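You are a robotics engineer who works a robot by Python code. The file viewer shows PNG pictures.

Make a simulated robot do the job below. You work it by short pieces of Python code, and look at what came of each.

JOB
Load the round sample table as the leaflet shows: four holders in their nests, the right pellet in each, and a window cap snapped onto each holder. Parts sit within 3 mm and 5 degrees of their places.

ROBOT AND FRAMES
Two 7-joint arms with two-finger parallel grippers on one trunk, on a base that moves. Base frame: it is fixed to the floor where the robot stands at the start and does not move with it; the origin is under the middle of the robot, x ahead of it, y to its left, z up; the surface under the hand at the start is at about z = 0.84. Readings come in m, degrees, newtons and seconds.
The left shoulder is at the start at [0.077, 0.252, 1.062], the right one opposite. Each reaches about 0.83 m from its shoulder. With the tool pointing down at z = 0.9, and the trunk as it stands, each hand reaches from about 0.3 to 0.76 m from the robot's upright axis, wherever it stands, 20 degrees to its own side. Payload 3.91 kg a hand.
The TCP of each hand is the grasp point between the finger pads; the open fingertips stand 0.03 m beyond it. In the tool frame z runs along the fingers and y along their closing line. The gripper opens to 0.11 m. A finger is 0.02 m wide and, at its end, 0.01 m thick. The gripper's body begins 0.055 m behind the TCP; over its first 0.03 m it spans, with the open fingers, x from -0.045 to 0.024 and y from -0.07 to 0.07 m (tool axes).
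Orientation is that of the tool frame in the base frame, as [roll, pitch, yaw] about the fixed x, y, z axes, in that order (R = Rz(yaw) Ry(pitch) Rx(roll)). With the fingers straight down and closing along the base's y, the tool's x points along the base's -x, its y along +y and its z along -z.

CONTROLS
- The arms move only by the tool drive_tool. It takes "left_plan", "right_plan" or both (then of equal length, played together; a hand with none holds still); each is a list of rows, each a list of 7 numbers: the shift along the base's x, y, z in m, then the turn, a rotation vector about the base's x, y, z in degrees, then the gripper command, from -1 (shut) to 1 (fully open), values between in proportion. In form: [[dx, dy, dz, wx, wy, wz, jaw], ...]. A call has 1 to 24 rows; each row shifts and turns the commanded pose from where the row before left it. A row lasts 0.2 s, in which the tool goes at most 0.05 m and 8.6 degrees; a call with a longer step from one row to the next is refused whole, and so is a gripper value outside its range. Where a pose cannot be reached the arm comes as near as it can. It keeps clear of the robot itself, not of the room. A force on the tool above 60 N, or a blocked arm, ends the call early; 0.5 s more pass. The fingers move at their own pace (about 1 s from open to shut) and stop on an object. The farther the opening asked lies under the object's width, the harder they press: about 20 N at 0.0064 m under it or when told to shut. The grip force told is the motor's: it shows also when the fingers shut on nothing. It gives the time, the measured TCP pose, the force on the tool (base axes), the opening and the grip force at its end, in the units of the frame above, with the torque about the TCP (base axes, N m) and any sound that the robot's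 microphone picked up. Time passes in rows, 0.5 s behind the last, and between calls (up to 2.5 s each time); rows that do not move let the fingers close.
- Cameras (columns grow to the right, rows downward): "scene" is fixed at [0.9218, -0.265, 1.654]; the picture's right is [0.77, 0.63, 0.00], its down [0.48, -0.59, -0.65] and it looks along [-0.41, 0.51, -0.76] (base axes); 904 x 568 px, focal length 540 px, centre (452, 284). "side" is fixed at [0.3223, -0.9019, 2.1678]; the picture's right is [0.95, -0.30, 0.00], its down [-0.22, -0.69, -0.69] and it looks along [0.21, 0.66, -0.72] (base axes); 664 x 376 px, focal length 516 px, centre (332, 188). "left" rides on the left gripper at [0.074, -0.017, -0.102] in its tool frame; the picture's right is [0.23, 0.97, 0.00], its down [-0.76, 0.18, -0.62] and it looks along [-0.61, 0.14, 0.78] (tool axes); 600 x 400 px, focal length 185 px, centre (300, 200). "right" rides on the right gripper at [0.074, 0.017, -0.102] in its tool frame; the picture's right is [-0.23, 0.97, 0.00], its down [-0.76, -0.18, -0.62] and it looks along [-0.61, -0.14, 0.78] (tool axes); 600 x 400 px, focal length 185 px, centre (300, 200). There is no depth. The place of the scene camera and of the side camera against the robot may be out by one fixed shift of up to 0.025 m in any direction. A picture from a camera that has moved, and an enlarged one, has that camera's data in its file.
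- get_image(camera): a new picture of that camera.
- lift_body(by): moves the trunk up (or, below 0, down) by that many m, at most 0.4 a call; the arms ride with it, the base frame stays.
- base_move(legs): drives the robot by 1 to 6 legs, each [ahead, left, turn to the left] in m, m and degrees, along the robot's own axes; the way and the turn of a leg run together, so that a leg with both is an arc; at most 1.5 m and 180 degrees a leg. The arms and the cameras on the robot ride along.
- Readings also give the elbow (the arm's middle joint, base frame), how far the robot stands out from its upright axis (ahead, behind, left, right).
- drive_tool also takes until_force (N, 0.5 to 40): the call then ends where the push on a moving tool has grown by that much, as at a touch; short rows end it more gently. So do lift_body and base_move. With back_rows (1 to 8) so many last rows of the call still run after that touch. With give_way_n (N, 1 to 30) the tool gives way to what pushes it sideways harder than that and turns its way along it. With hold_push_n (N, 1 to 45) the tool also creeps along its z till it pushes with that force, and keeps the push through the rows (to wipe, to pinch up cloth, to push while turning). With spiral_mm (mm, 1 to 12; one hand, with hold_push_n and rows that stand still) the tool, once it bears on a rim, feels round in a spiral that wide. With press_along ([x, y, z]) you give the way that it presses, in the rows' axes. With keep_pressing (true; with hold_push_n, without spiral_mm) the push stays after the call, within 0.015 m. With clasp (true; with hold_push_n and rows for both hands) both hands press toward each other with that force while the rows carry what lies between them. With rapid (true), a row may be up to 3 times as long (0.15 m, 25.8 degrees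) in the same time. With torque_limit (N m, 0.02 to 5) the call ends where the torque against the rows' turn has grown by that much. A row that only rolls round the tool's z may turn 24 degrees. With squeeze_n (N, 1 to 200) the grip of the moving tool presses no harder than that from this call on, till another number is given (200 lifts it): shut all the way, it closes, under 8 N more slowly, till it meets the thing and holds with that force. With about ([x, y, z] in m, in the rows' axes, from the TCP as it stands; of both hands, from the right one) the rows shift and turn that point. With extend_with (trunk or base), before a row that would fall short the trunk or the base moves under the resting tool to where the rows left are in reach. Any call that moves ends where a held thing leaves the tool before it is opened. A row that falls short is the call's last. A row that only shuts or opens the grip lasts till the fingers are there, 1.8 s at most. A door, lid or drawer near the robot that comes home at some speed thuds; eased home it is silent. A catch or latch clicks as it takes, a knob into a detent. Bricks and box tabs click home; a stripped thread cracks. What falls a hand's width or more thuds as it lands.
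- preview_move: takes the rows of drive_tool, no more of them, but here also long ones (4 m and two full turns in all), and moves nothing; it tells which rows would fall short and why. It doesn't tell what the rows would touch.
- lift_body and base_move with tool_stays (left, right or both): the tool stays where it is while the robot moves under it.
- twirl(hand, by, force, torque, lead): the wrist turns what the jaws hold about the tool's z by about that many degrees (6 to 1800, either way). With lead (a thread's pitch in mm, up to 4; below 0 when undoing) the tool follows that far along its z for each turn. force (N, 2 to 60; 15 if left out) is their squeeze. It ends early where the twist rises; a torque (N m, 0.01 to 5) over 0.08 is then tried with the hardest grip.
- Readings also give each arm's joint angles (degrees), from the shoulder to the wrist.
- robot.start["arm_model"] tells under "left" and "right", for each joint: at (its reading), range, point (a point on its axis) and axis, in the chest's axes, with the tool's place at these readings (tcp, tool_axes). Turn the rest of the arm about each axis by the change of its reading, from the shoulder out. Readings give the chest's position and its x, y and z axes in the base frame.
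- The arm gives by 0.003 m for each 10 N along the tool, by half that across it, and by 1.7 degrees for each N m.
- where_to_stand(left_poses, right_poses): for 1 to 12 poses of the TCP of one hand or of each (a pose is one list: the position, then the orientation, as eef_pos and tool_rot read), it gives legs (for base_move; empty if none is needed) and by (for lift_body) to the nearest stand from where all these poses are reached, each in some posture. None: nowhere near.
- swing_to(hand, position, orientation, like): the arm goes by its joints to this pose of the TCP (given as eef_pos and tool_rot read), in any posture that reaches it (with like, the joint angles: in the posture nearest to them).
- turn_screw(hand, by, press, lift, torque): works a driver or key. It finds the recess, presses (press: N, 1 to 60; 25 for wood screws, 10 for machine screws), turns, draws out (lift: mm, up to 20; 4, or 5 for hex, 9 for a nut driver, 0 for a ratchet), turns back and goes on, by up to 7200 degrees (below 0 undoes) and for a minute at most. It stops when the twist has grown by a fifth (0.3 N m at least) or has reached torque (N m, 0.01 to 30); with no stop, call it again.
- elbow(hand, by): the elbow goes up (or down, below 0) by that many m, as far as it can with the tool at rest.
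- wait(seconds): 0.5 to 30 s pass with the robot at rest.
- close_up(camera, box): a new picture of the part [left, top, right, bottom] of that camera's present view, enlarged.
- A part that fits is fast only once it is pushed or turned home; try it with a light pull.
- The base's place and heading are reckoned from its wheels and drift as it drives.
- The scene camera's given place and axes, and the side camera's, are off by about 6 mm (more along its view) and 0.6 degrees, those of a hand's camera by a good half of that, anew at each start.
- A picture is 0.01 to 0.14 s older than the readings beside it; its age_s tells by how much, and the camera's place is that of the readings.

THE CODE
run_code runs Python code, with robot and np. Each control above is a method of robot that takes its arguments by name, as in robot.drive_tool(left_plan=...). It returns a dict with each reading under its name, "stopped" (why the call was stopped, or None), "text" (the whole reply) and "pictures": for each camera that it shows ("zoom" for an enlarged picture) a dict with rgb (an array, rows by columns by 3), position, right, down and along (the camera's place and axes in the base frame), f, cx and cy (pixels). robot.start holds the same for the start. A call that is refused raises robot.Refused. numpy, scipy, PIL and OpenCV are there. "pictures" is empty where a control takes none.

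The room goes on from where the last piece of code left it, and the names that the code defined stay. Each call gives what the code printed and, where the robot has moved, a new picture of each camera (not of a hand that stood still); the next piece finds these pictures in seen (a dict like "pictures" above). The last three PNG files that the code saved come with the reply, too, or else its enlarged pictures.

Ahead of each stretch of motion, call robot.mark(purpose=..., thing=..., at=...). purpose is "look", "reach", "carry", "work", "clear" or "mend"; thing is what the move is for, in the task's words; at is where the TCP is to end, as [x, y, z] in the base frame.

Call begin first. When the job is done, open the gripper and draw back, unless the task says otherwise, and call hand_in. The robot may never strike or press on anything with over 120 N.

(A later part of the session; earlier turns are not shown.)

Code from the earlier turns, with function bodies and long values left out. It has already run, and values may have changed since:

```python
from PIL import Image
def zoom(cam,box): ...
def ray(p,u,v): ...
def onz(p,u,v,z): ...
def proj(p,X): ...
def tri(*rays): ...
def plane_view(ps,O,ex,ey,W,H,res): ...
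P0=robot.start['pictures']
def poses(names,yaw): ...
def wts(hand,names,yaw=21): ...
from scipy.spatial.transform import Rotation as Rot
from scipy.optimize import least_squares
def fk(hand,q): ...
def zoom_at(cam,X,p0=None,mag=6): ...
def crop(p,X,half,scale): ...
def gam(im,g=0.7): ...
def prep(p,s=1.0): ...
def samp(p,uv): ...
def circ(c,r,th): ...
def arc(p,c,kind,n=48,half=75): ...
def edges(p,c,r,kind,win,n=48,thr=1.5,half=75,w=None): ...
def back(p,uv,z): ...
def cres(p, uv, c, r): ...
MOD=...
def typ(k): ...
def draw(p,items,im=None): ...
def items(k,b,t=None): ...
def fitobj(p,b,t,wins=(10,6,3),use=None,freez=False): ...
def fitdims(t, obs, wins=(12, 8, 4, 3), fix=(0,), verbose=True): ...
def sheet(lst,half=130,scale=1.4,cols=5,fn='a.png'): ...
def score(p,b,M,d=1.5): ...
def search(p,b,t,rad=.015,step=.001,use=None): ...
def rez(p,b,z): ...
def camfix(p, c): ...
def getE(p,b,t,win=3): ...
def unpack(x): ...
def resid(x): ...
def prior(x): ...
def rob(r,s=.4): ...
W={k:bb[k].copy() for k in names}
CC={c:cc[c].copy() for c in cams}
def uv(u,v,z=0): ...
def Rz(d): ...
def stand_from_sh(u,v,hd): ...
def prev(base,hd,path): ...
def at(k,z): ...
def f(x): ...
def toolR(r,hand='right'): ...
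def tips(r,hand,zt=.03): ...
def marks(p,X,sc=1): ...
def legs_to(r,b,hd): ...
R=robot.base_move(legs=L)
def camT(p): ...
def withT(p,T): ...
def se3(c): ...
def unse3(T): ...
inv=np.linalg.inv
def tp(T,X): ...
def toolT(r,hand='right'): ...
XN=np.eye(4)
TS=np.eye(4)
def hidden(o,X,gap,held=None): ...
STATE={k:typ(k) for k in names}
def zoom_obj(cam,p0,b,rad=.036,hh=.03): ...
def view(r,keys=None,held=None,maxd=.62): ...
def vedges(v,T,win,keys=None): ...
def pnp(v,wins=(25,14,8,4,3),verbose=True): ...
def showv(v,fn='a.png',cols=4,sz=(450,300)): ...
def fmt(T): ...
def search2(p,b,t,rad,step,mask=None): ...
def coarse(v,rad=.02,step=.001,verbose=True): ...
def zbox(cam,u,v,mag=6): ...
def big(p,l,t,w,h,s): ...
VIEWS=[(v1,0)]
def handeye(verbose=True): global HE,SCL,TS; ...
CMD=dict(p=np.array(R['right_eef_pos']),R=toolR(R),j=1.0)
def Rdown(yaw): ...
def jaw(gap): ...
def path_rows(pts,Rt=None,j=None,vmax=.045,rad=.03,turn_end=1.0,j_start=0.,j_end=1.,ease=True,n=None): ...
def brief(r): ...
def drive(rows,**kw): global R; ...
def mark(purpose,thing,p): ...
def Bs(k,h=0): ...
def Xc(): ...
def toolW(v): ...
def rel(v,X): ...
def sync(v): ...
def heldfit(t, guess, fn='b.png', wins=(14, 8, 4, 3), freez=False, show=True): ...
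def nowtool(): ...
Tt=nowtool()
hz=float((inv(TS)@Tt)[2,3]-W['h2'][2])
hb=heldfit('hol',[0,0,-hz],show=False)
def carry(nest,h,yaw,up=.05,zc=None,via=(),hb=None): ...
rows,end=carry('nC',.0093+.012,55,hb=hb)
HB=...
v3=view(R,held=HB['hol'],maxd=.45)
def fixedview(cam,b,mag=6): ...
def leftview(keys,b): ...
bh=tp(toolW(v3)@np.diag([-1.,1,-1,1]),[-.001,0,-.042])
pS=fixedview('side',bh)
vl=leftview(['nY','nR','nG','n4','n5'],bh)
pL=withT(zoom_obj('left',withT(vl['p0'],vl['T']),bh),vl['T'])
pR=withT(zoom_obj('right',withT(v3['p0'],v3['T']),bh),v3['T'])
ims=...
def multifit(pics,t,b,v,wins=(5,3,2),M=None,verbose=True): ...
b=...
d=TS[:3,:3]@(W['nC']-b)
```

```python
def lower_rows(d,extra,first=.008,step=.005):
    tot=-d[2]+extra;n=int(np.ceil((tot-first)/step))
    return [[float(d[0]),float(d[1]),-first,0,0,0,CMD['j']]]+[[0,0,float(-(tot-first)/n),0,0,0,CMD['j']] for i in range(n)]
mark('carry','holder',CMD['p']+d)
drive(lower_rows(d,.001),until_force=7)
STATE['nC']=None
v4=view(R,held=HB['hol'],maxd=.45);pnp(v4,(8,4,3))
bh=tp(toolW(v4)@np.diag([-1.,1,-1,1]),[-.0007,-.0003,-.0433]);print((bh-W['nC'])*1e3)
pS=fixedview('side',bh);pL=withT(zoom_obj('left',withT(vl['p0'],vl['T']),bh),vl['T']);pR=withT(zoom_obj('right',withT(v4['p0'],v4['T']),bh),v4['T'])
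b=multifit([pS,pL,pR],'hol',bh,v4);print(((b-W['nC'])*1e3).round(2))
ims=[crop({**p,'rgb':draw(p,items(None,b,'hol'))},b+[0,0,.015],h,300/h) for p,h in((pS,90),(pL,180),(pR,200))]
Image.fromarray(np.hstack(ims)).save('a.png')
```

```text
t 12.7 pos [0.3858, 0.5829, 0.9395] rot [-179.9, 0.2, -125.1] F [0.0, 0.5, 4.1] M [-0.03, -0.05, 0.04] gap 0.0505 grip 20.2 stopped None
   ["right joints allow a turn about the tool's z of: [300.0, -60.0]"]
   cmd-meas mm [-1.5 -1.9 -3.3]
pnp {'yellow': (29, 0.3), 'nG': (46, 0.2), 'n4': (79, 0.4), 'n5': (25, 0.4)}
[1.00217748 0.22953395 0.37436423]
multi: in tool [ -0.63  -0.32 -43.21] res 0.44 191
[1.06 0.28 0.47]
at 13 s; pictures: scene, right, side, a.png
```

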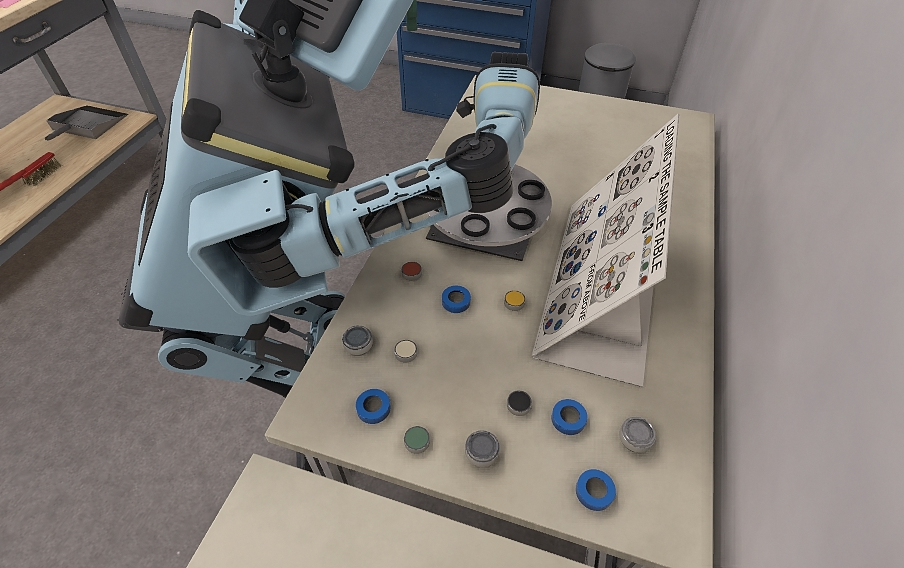

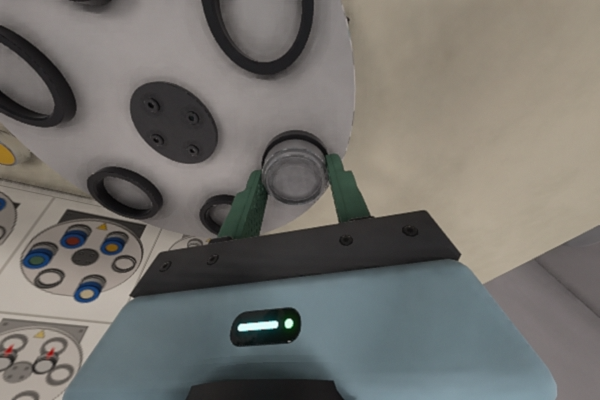

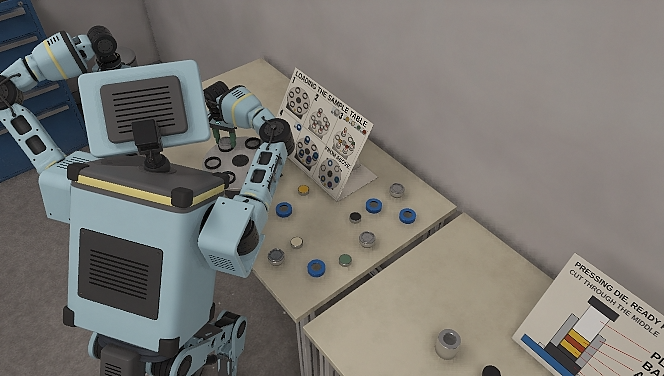

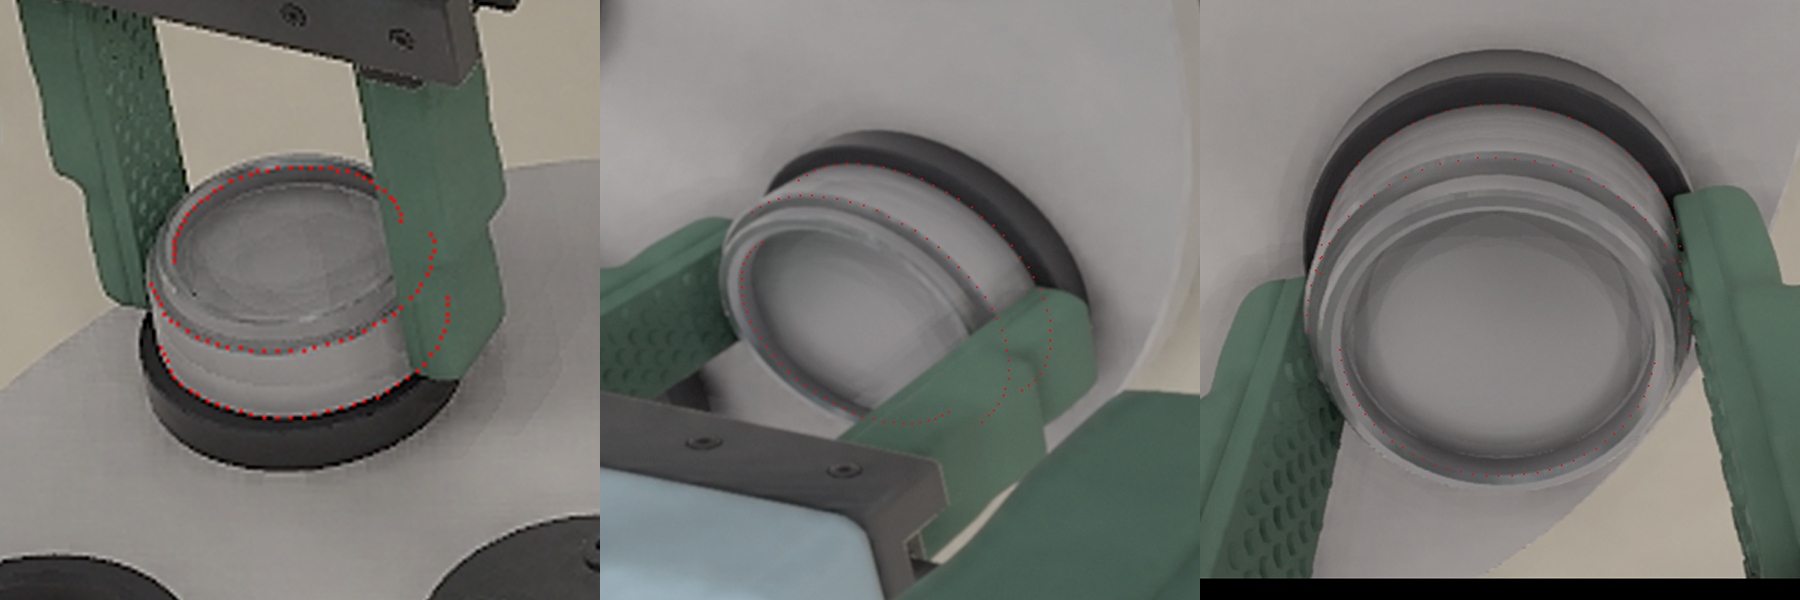

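```python
def csync(v,dz=0):
    Tt=TS@toolW(v);print('model-cmd mm',((Tt[:3,3]-CMD['p'])*1e3).round(1),'rot',Rot.from_matrix(Tt[:3,:3]@CMD['R'].T).as_rotvec(degrees=True).round(2))
    CMD['p']=Tt[:3,3]+[0,0,dz]
csync(v4,-.0013)
W['H_nC']=b.copy();W['H_nC'][2]=W['nC'][2];STATE['H_nC']='hol'
def leave_to(k,hov,yaw,gap_rel,gap,thing,nxt,up=.045,via=(),zc=.985,gz=.043):
    p=CMD['p'].copy();end=Bs(k,hov)
    mark('clear',thing,p+[0,0,up])
    drive([[0,0,0,0,0,0,jaw(gap_rel)]])
    pts=[np.array([p[0],p[1],max(p[2]+up,zc)])]+[np.array(a) for a in via]
    dirn=end-pts[-1];dirn[2]=0;Ld=np.linalg.norm(dirn);dirn/=Ld
    if not len(via):
        a=end-dirn*min(.12,Ld*.4);a[2]=max(zc-.01,end[2]+.03);pts.append(a)
    pts+=[end+[0,0,.03],end]
    rows=path_rows(pts,None,jaw(gap),rad=.03,vmax=.044,j_start=.2,j_end=.7)
    rows=with_turn(rows,Rdown(yaw),1)
    pv=robot.preview_move(right_plan=rows)['text'];print(len(rows),pv)
    if 'every row' not in pv: return rows
    mark('reach',nxt,Bs(k,gz));drive(rows);print(R['right_joint angles'],R['right_elbow'])
def with_turn(rows,Rt,skip):
    rv=Rot.from_matrix(Rt@CMD['R'].T).as_rotvec(degrees=True);n=len(rows);m=n-skip-2
    for i,r_ in enumerate(rows): r_[3:6]=[float(a) for a in (rv/m if skip<i<=skip+m else rv*0)]
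    return rows
def look(held=None,keys=None,maxd=.45,rad=.006,show=True):
    v=view(R,held=HB.get(held),maxd=maxd,keys=keys);coarse(v,rad,.0005);pnp(v,(8,4,3))
    if show: showv(v)
    return v
leave_to('h3',.075,25,.066,.072,'holder','holder')
v5=look();csync(v5)
```

```text
model-cmd mm [0.  1.2 3.7] rot [ 0.18 -0.11 -0.2 ]
t 13.7 pos [0.3858, 0.5829, 0.9394] rot [-179.9, 0.2, -125.1] F [0.1, -0.2, -1.0] M [0.02, -0.01, -0.05] gap 0.0657 grip 0.1 stopped None
   ["right joints allow a turn about the tool's z of: [290.0, -60.0]"]
   cmd-meas mm [-1.5 -0.7 -0.8]
17 every row is in reach
t 17.5 pos [0.7495, 0.0598, 0.9111] rot [180.0, 0.0, -154.6] F [-0.3, -0.1, 0.1] M [-0.03, -0.03, -0.01] gap 0.0717 grip 0.1 stopped None
   ["right joints allow a turn about the tool's z of: [310.0, -30.0]"]
   cmd-meas mm [0.1 2.1 1.8]
[136.7, 106.2, -94.1, 115.9, -89.3, 100.5, -139.4] [0.5997, -0.2048, 1.0441]
{'black': [0.0, 1.0], 'green': [1.0, -0.0], 'h3': [1.0, 0.0]}
pnp {'black': (48, 0.4), 'green': (50, 1.3), 'h3': (41, 0.2)}
model-cmd mm [-0.2 -2.3 -2.4] rot [0.01 0.25 0.3 ]
at 18 s; pictures: scene, right, side, a.png
```

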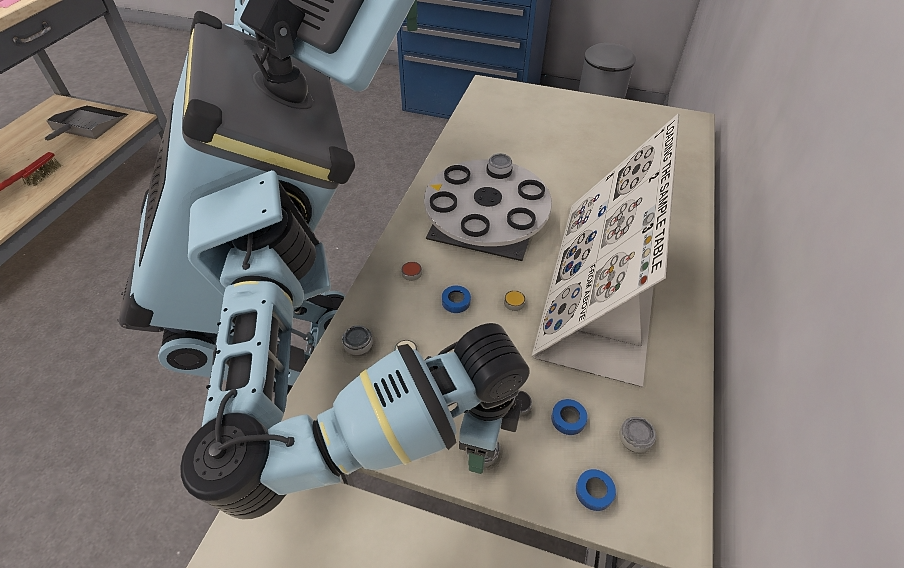

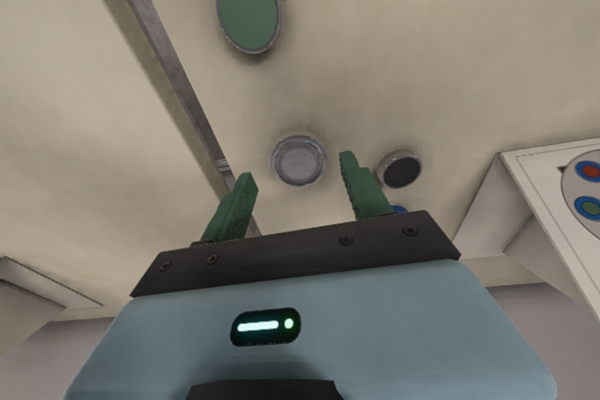

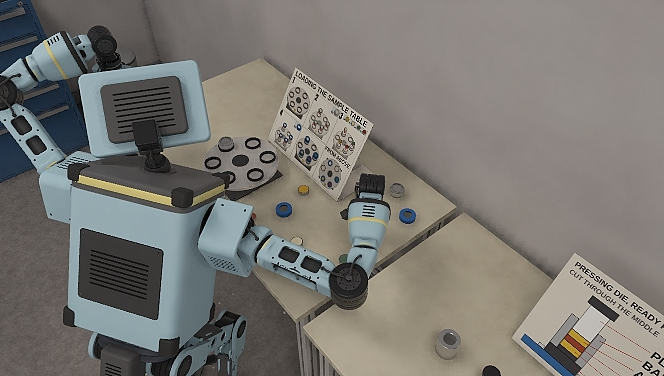

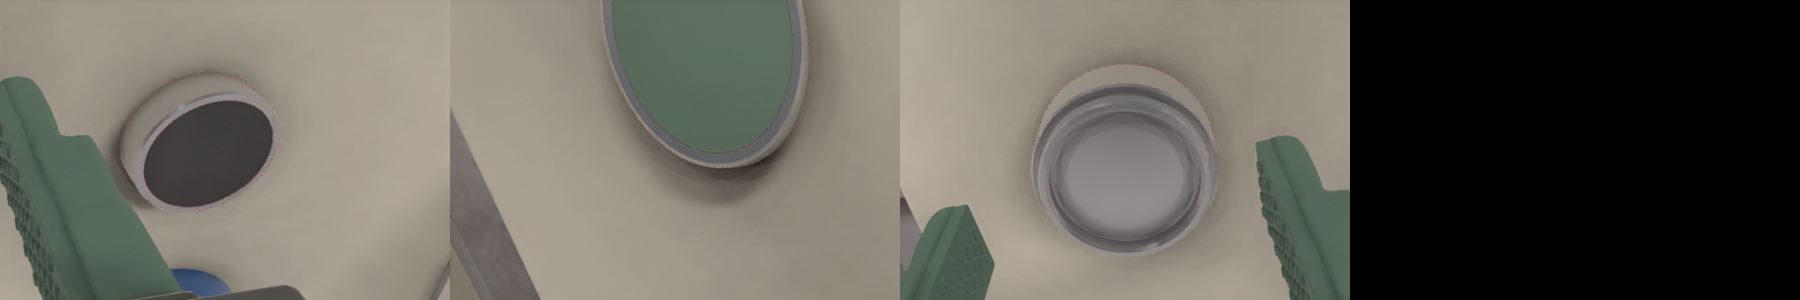

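```python
def check(keys,cam='scene',fn=None):
    lst=[]
    for k in keys:
        t=STATE[k];p=fixedview(cam,W[k]+[0,0,.01]);b,e,n=fitobj(p,W[k],t,wins=(6,3,2))
        print(cam,k,((b-W[k.split('_')[-1]])[:2]*1e3).round(2),round(e,2),n);lst.append((p,t,b))
    if fn:
        ims=[crop({**p,'rgb':draw(p,items(None,b,t))},b+[0,0,.015],110,2) for p,t,b in lst];Image.fromarray(np.hstack(ims)).save(fn)
    return lst
check(['H_nC','nY','nG','n5'],fn='c.png')
print('picture pose - reading',((v5['Tc']@inv(XN))[:3,3]-R['right_eef_pos'])*1e3)
def grasp(v,k,h,gap,thing,j=-1):
    d=rel(v,W[k]+[0,0,h]);print('grasp delta',(d*1e3).round(1));g=CMD['p']+d
    mark('reach',thing,g)
    rows=path_rows([g],None,jaw(gap),n=3)+[[0,0,0,0,0,0,jaw(gap)],[0,0,0,0,0,0,j]]
    drive(rows);STATE[k]=None
grasp(v5,'h3',.043,.066,'holder')
print('picture pose - reading',(nowtool()[:3,3]-R['right_eef_pos'])*1e3)
hb=heldfit('hol',[0,0,-.043],show=False)
assert abs(R['right_finger_gap']-.0505)<.002
rows,end=carry('nY',.0093+.012,55,hb=hb)
pv=robot.preview_move(right_plan=rows)['text'];print(len(rows),pv);assert 'every row' in pv
mark('carry','holder',end-[0,0,.0213])
drive(rows);print(R['right_joint angles'],R['right_elbow'])
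v6=look('hol');csync(v6);print('picture pose - reading',((v6['Tc']@inv(XN))[:3,3]-R['right_eef_pos'])*1e3)
```

```text
scene H_nC [0.43 0.8 ] 0.25 72
scene nY [0.   0.05] 0.21 92
scene nG [ 0.01 -0.07] 0.23 93
scene n5 [-0.01 -0.08] 0.24 94
picture pose - reading [-0.09324005 -0.16068782  0.34907685]
grasp delta [  0.2   2.3 -29.6]
t 19.5 pos [0.75, 0.0642, 0.8812] rot [-179.9, 0.0, -154.8] F [-0.1, -0.1, 0.4] M [-0.01, 0.0, -0.02] gap 0.051 grip 20.2 stopped None
   ["right joints allow a turn about the tool's z of: [310.0, -30.0]"]
   cmd-meas mm [-0.4 -2.2 -0.3]
picture pose - reading [ 0.80727058 -1.96033871  1.55354293]
held [ -1.32  -0.24 -43.  ] res 0.29 76
18 every row is in reach
t 23.6 pos [0.326, 0.5068, 0.9614] rot [179.9, -0.1, -125.0] F [0.9, -0.7, -1.3] M [0.04, 0.03, 0.0] gap 0.051 grip 20.2 stopped None
   ["right joints allow a turn about the tool's z of: [280.0, -80.0]"]
   cmd-meas mm [-0.4 -0.9 -0.9]
[136.9, 6.9, -92.4, 92.9, -75.2, 88.6, -93.4] [0.547, 0.2894, 1.1508]
{'red': [3.0, -1.0], 'cap1': [3.0, -1.0], 'yellow': [3.0, 0.0], 'nR': [2.0, -1.0], 'nG': [3.0, -1.0], 'n4': [3.0, 0.0]}
pnp {'red': (44, 0.4), 'cap1': (50, 0.8), 'yellow': (71, 0.6), 'nR': (76, 0.4), 'nG': (80, 0.3), 'n4': (25, 0.5)}
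model-cmd mm [-0.4 -0.3  0.4] rot [-0.07  0.1  -0.01]
picture pose - reading [ 0.79361037 -1.35745594  0.40254223]
at 24 s; pictures: scene, right, side, c.png, a.png
```

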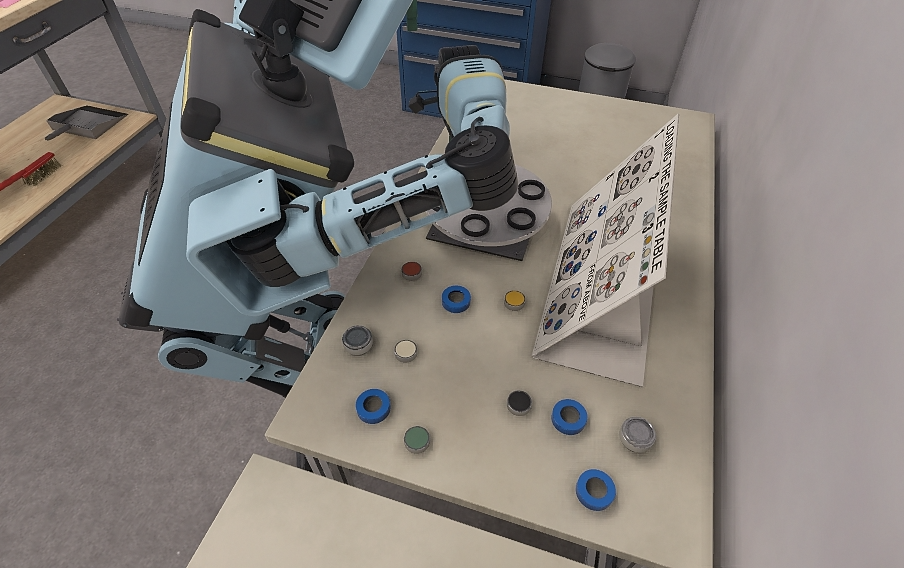

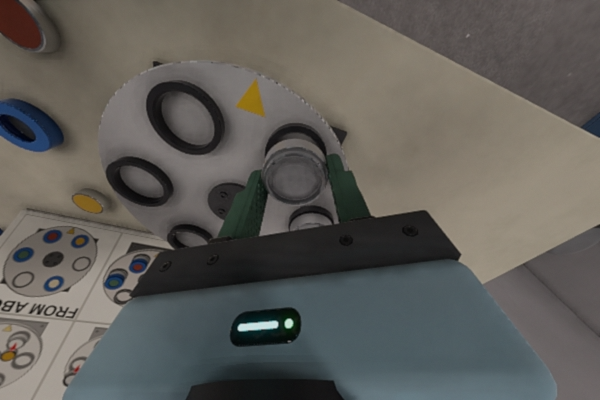

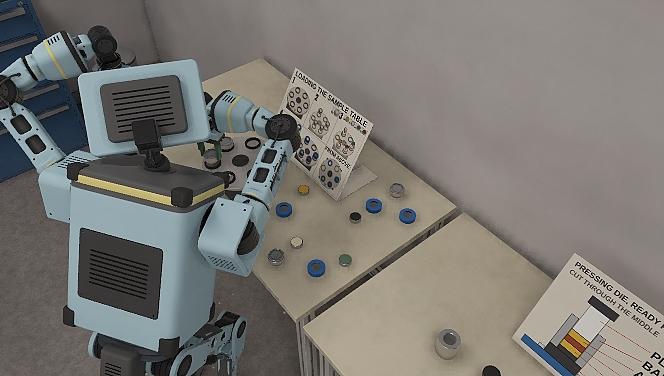

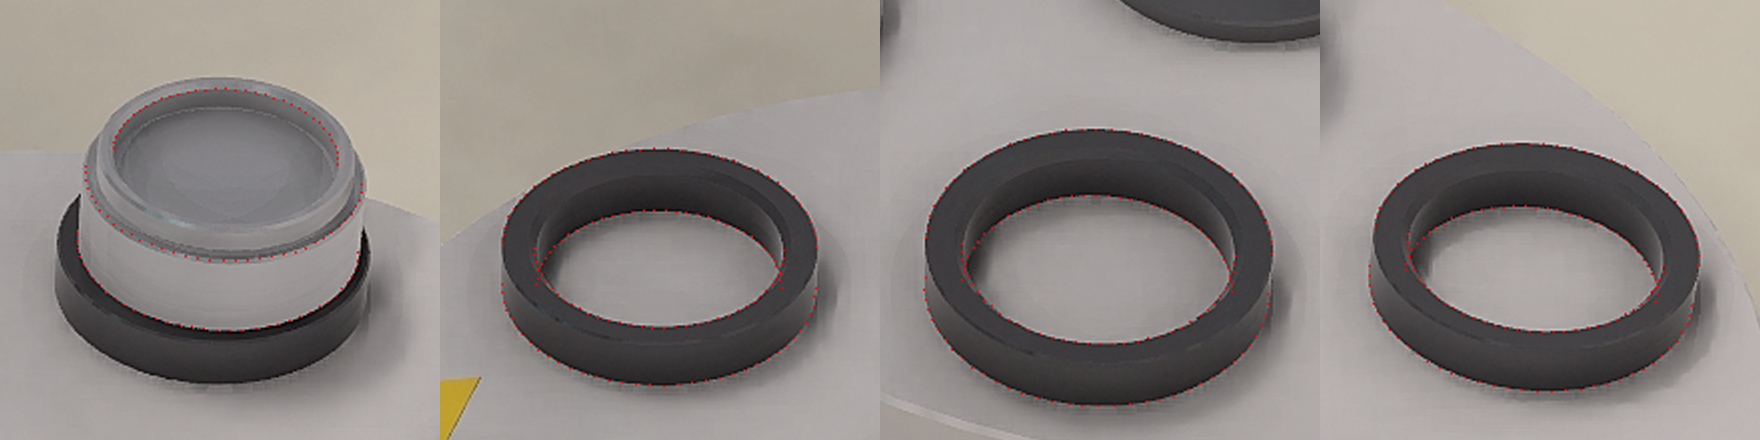

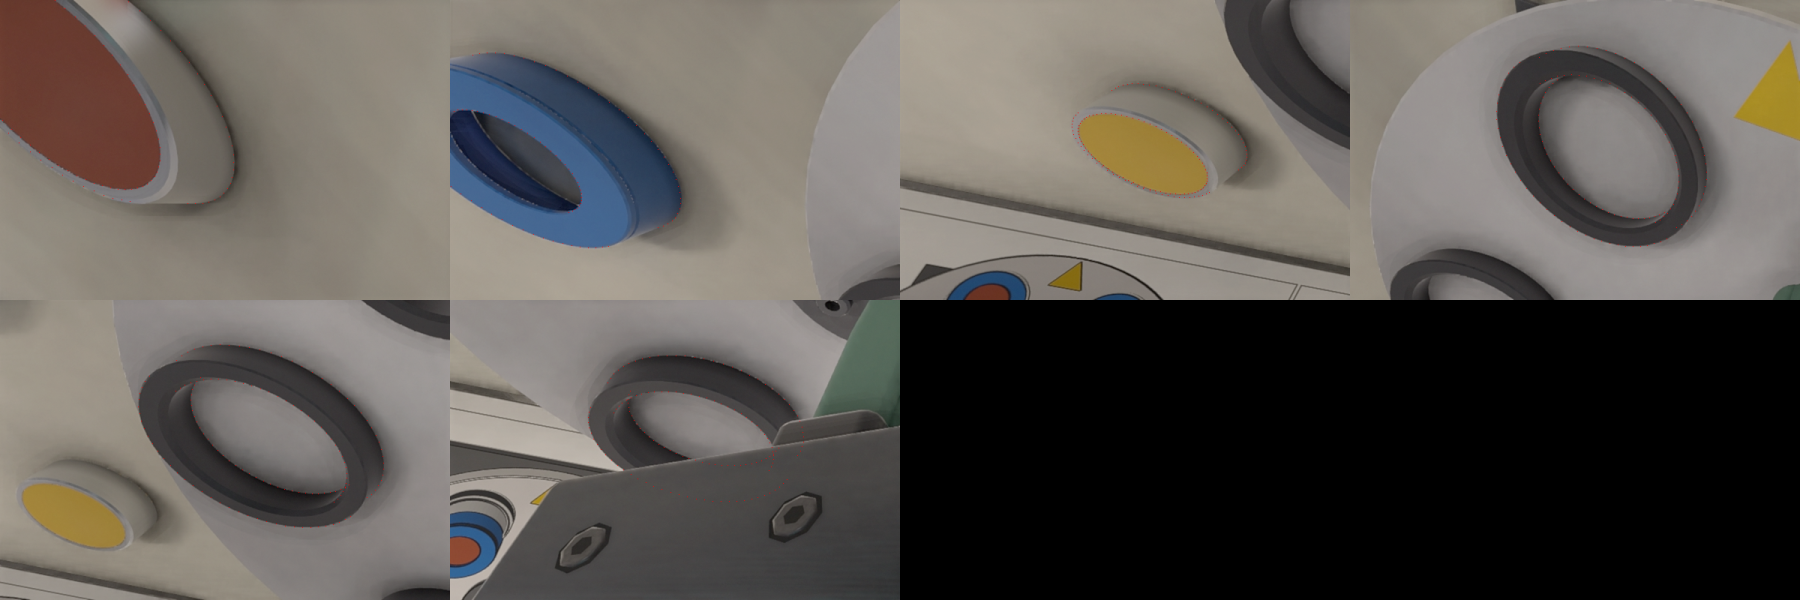

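```python
FL=np.diag([-1.,1,-1,1])
def measure(v,t,hb,cams=('side','left'),fn='b.png',wins=(5,3,2)):
    bh=tp(toolW(v)@FL,hb);pics=[];hs=[]
    for c in cams:
        if c=='left': pics.append(withT(zoom_obj('left',withT(vl['p0'],vl['T']),bh),vl['T']));hs.append(190)
        else: pics.append(fixedview(c,bh));hs.append(90 if c=='side' else 120)
    pics.append(withT(zoom_obj('right',withT(v['p0'],v['T']),bh),v['T']));hs.append(200)
    b=multifit(pics,t,bh,v,wins=wins)
    ims=[crop({**p,'rgb':draw(p,items(None,b,t))},b+[0,0,.008],h,250/h) for p,h in zip(pics,hs)]
    Image.fromarray(np.hstack([im[:498,:498] for im in ims])).save(fn)
    return b
vl=leftview(['nR','nG','n4','n5','H_nC'],None)
b=measure(v6,'hol',hb);d=TS[:3,:3]@(W['nY']-b);print(d*1e3)
assert np.linalg.norm(d[:2])<.004
mark('carry','holder',CMD['p']+d)
drive(lower_rows(d,.001),until_force=7)
STATE['nY']=None
v7=look('hol',show=False);b=measure(v7,'hol',hb,fn='c.png');print(((b-W['nY'])*1e3).round(2))
```

```text
pnp {'nR': (79, 0.3), 'nG': (33, 0.3), 'n4': (8, 1.8), 'n5': (48, 0.2), 'H_nC': (47, 0.4)}
multi: in tool [ -1.16  -0.29 -43.36] res 0.49 162
[  0.34855804   0.2743812  -21.33795524]
t 24.8 pos [0.3266, 0.5066, 0.9392] rot [180.0, -0.1, -125.0] F [-0.1, -0.6, -0.2] M [0.0, 0.02, -0.02] gap 0.051 grip 19.9 stopped None
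   ["right joints allow a turn about the tool's z of: [290.0, -80.0]"]
   cmd-meas mm [-1.1 -0.7 -0.7]
{'cap1': [2.0, -1.0], 'yellow': [2.0, 0.0], 'nR': [1.0, -1.0], 'nG': [2.0, -1.0]}
pnp {'cap1': (31, 1.1), 'yellow': (70, 0.6), 'nR': (76, 0.3), 'nG': (80, 0.4)}
multi: in tool [ -1.14  -0.19 -43.03] res 0.48 166
[0.05 0.4  0.47]
at 25 s; pictures: scene, right, side, b.png, c.png
```

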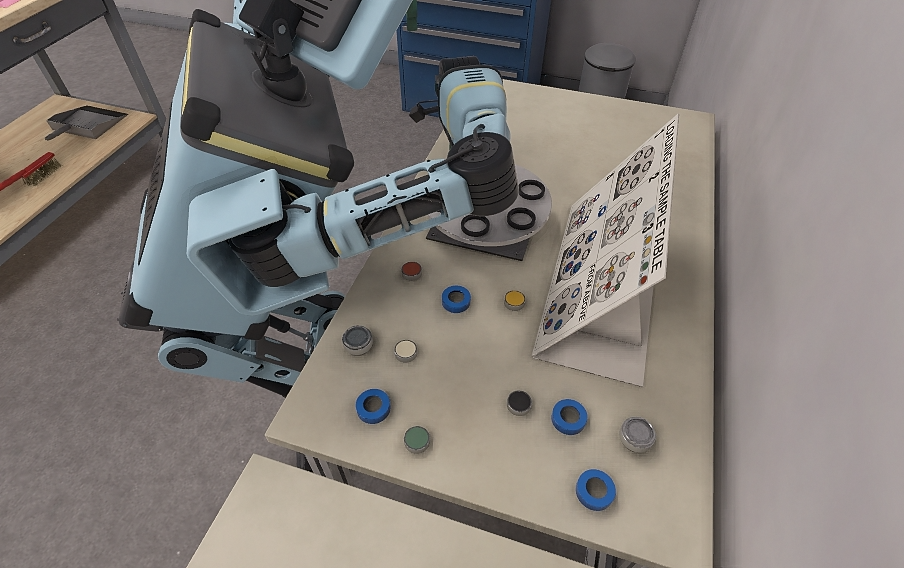

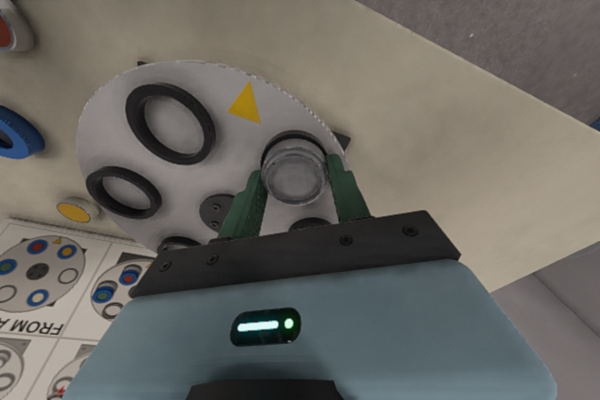

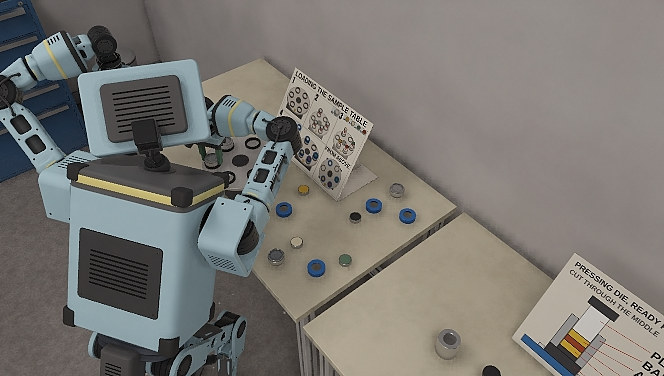

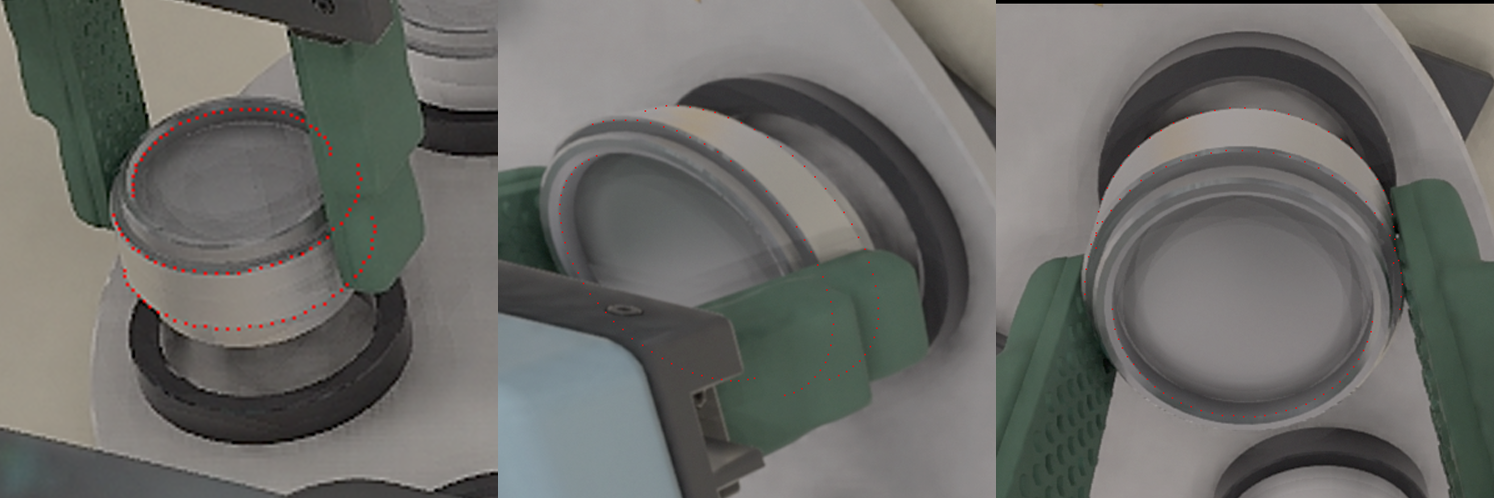

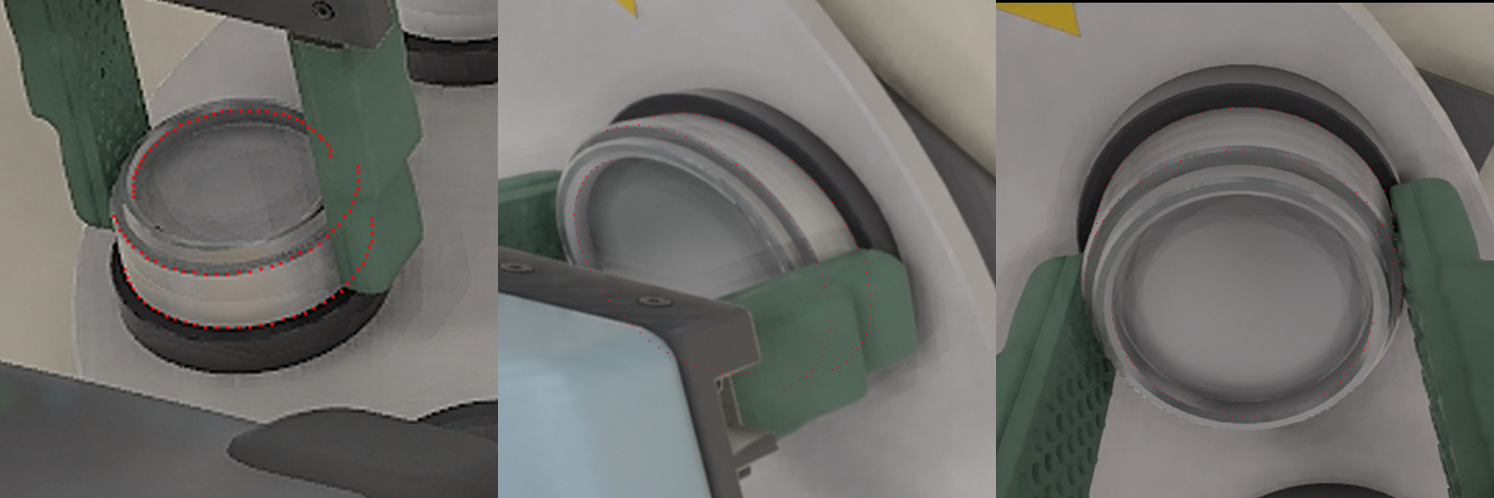

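```python
csync(v7)
W['H_nY']=b.copy();W['H_nY'][2]=W['nY'][2]+.0004;STATE['H_nY']='hol';W['H_nC'][2]=W['nC'][2]+.0004
def UV(u,v,z): return tp(TS,uv(u,v,z))
rows=leave_to('h4',.075,21.4,.066,.070,'holder','holder',via=[UV(.62,-.05,.985),UV(.74,-.165,.97),UV(.88,-.155,.95)])
v8=look();csync(v8)
```

```text
model-cmd mm [0.1 0.4 1.1] rot [-0.15  0.07  0.02]
t 25.4 pos [0.3262, 0.5072, 0.939] rot [180.0, -0.1, -125.0] F [-0.8, -0.6, -0.3] M [-0.02, 0.01, -0.01] gap 0.0659 grip 0.0 stopped None
   ["right joints allow a turn about the tool's z of: [290.0, -80.0]"]
   cmd-meas mm [-0.6 -0.9  0.7]
20 every row is in reach
t 30.0 pos [0.9197, 0.2373, 0.9113] rot [-179.8, -0.2, -158.7] F [-0.4, -0.2, 0.4] M [-0.03, -0.02, 0.03] gap 0.0703 grip 0.0 stopped None
   ["right joints allow a turn about the tool's z of: [320.0, -20.0]"]
   cmd-meas mm [-1.2 -0.3  1.7]
[128.9, 61.4, -94.6, 53.5, -88.2, 93.2, -153.2] [0.6942, 0.0291, 1.0868]
{'h4': [-1.0, 1.0], 'cap4': [-1.0, 0.0]}
pnp {'h4': (57, 0.2), 'cap4': (60, 0.2)}
model-cmd mm [ 2.2  0.  -1.9] rot [0.01 0.24 0.03]
at 30 s; pictures: scene, right, side, a.png
```

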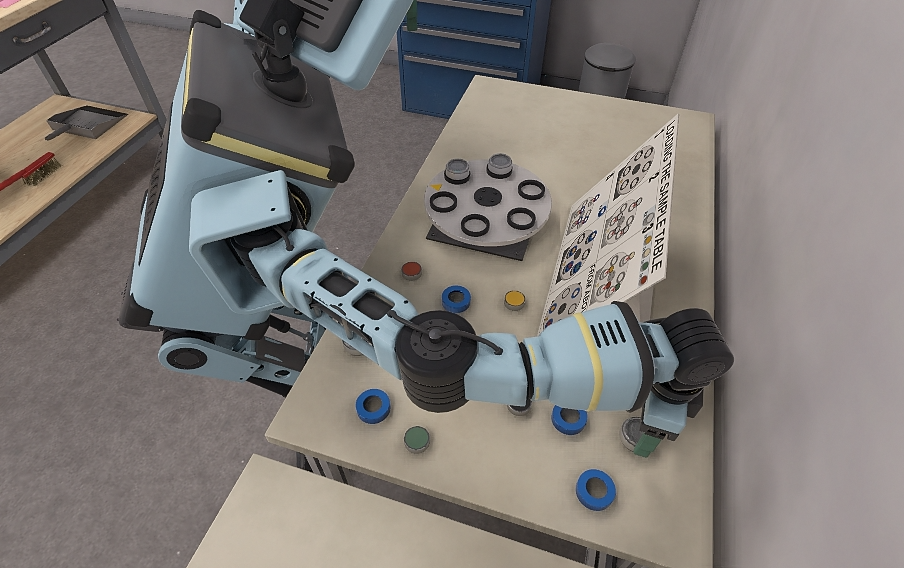

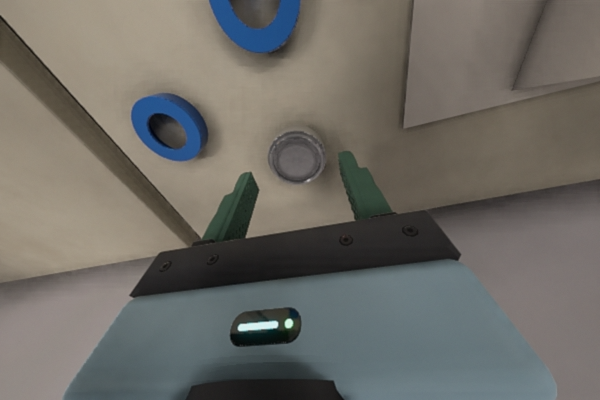

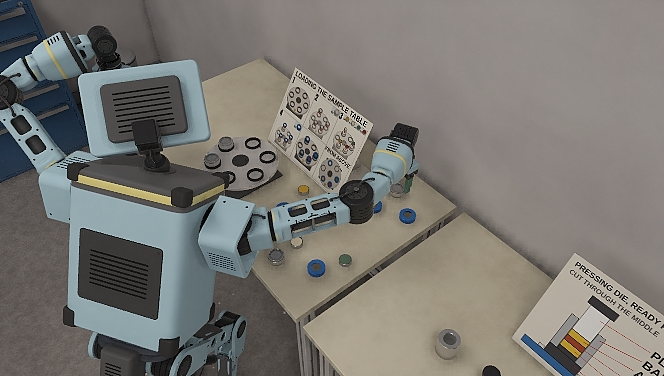

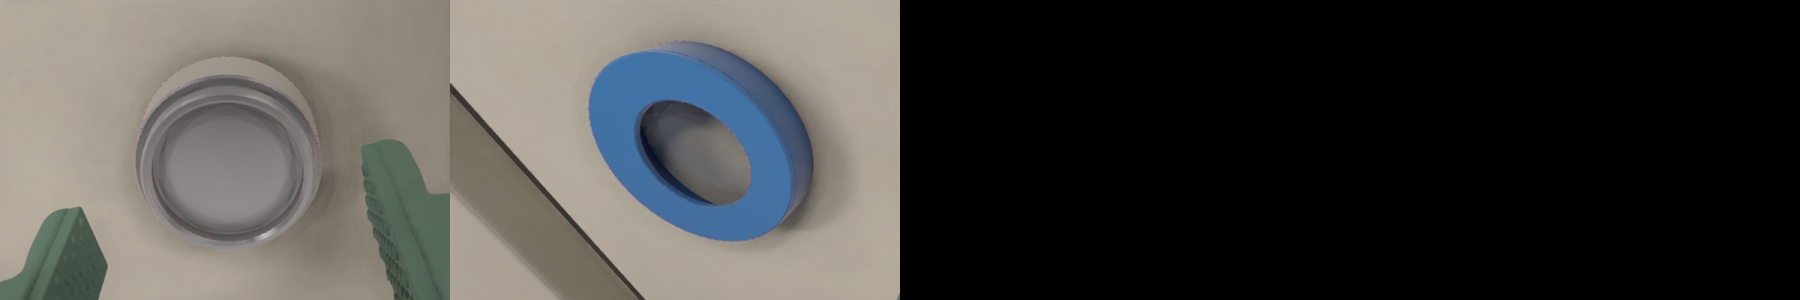

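```python
grasp(v8,'h4',.043,.064,'holder')
hb=heldfit('hol',[0,0,-.043],show=False)
assert abs(R['right_finger_gap']-.0505)<.002
rows,end=carry('nG',.0093+.012,50,hb=hb,up=.045,via=[UV(.88,-.155,.945),UV(.74,-.165,.965),UV(.62,-.05,.985)])
rows=with_turn(rows,Rdown(50),5)
pv=robot.preview_move(right_plan=rows)['text'];print(len(rows),pv);assert 'every row' in pv
mark('carry','holder',end-[0,0,.0213])
drive(rows);print(R['right_joint angles'],R['right_elbow'])
v9=look('hol');csync(v9)
b=measure(v9,'hol',hb,cams=('side',));d=TS[:3,:3]@(W['nG']-b);print(d*1e3)
```

```text
grasp delta [ -2.3   0.  -30.1]
t 32.2 pos [0.9172, 0.2388, 0.8829] rot [-179.8, -0.1, -158.7] F [0.4, 0.9, -1.0] M [0.0, -0.02, -0.01] gap 0.0508 grip 20.4 stopped None
   ["right joints allow a turn about the tool's z of: [320.0, -20.0]"]
   cmd-meas mm [ 1.3 -1.7 -1.9]
held [ -0.13  -0.11 -43.  ] res 0.39 80
18 every row is in reach
t 36.3 pos [0.4578, 0.4075, 0.9605] rot [-179.8, 0.2, -130.2] F [-0.5, 0.5, -1.7] M [0.03, 0.0, -0.03] gap 0.0508 grip 19.7 stopped None
   ["right joints allow a turn about the tool's z of: [280.0, -80.0]"]
   cmd-meas mm [-0.2 -3.5 -0.3]
[136.9, 34.9, -91.8, 114.5, -76.3, 91.3, -94.3] [0.6547, 0.1715, 1.1389]
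{'cap1': [2.0, 1.0], 'yellow': [2.0, 1.0], 'nR': [1.0, 0.0], 'H_nY': [1.0, 1.0]}
pnp {'cap1': (60, 0.2), 'yellow': (68, 1.2), 'nR': (75, 0.6), 'H_nY': (55, 1.0)}
model-cmd mm [-1.9  1.1  1.8] rot [ 0.02 -0.24 -0.13]
multi: in tool [  0.35  -0.24 -44.38] res 0.26 131
[  1.24631316  -1.32792669 -21.72987241]
at 36 s; pictures: scene, right, side, a.png, b.png
```

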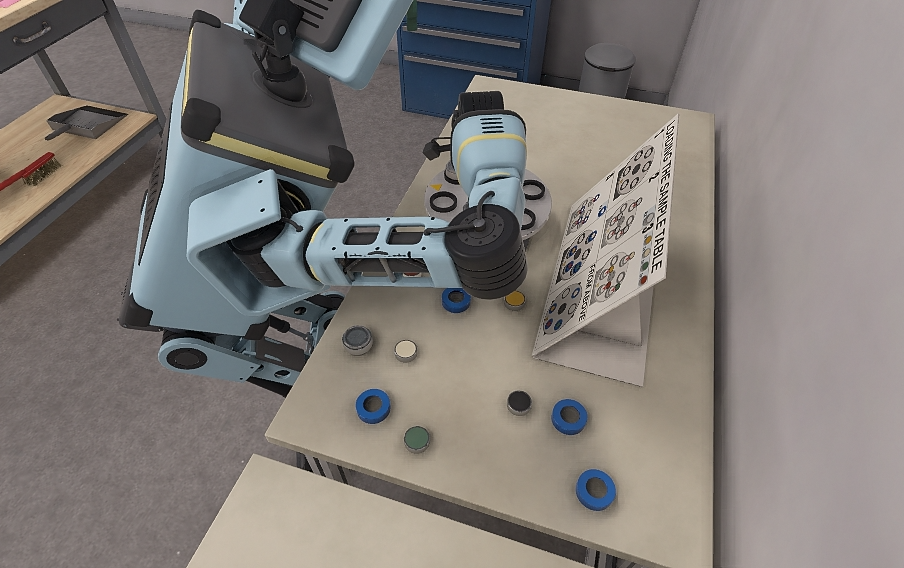

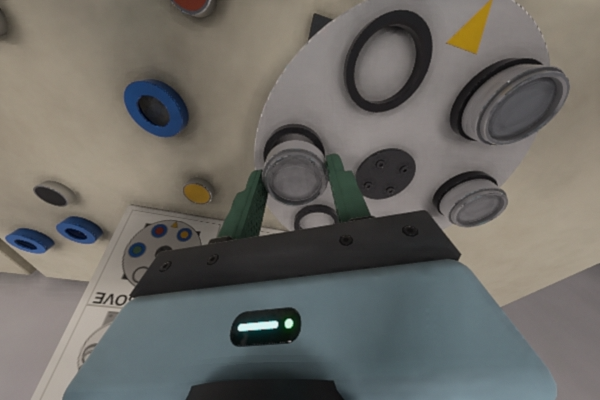

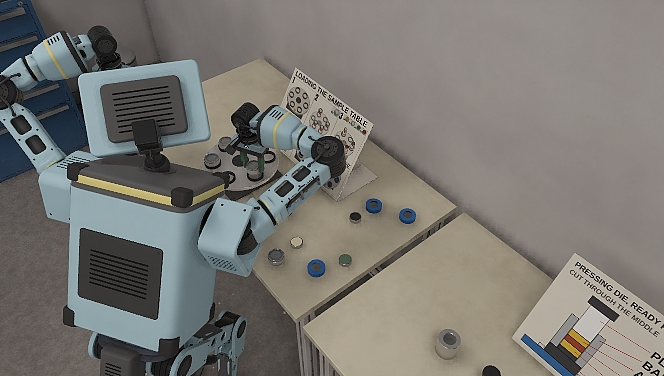

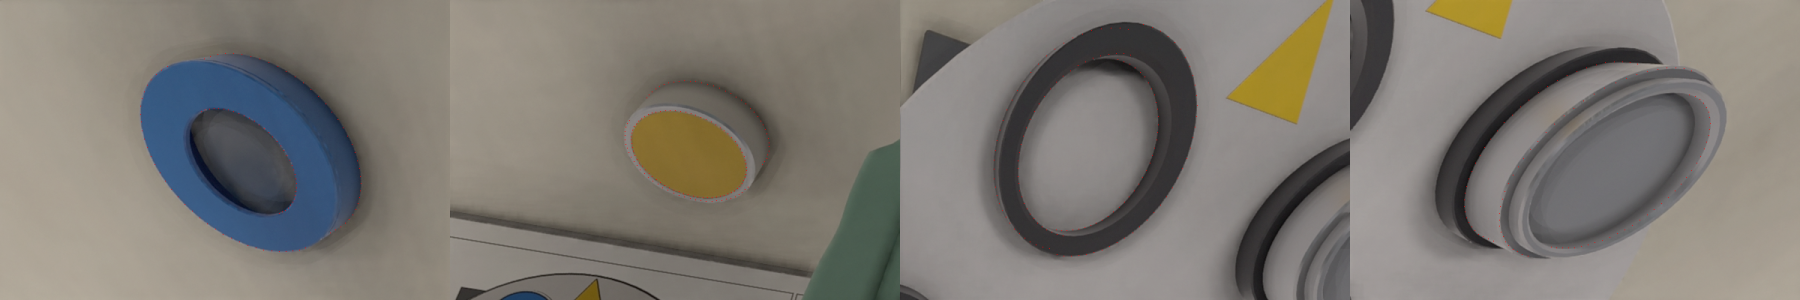

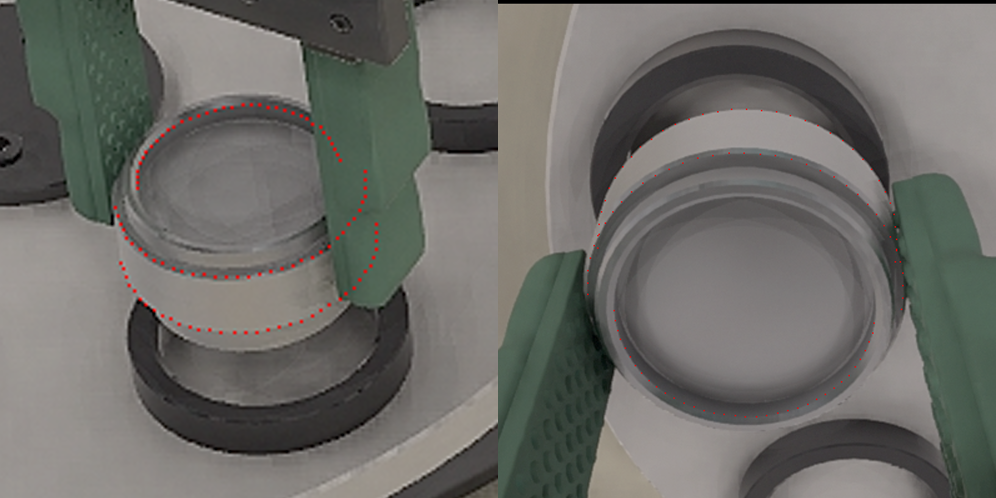

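```python
mark('carry','holder',CMD['p']+d)
drive(lower_rows(d,.0008),until_force=7)
STATE['nG']=None
v10=look('hol',show=False);b=measure(v10,'hol',[.0003,-.0002,-.0443],cams=('side',),fn='c.png');print(((b-W['nG'])*1e3).round(2))
```

```text
t 38.0 pos [0.4575, 0.4035, 0.9414] rot [-179.8, 0.1, -130.2] F [0.2, 0.2, 0.5] M [0.0, 0.0, -0.01] gap 0.0508 grip 20.1 stopped stopped in row 4 (right hand): the force on the tool changed by as much as was asked; the commanded pose now lies on the row's line, as far along as the tool got
   ["right joints allow a turn about the tool's z of: [280.0, -80.0]", "stopped in row 4 (right hand): the force on the tool changed by as much as was asked; the commanded pose now lies on the row's line, as far along as the tool got"]
{'cap1': [0.0, 1.0], 'yellow': [1.0, 1.0], 'nR': [0.0, 0.0], 'H_nY': [0.0, 0.0]}
pnp {'cap1': (60, 0.3), 'yellow': (65, 0.6), 'nR': (74, 0.5), 'H_nY': (40, 1.0)}
multi: in tool [  0.45  -0.27 -44.41] res 0.25 134
[ 0.19 -0.36  0.55]
at 38 s; pictures: scene, right, side, c.png
```

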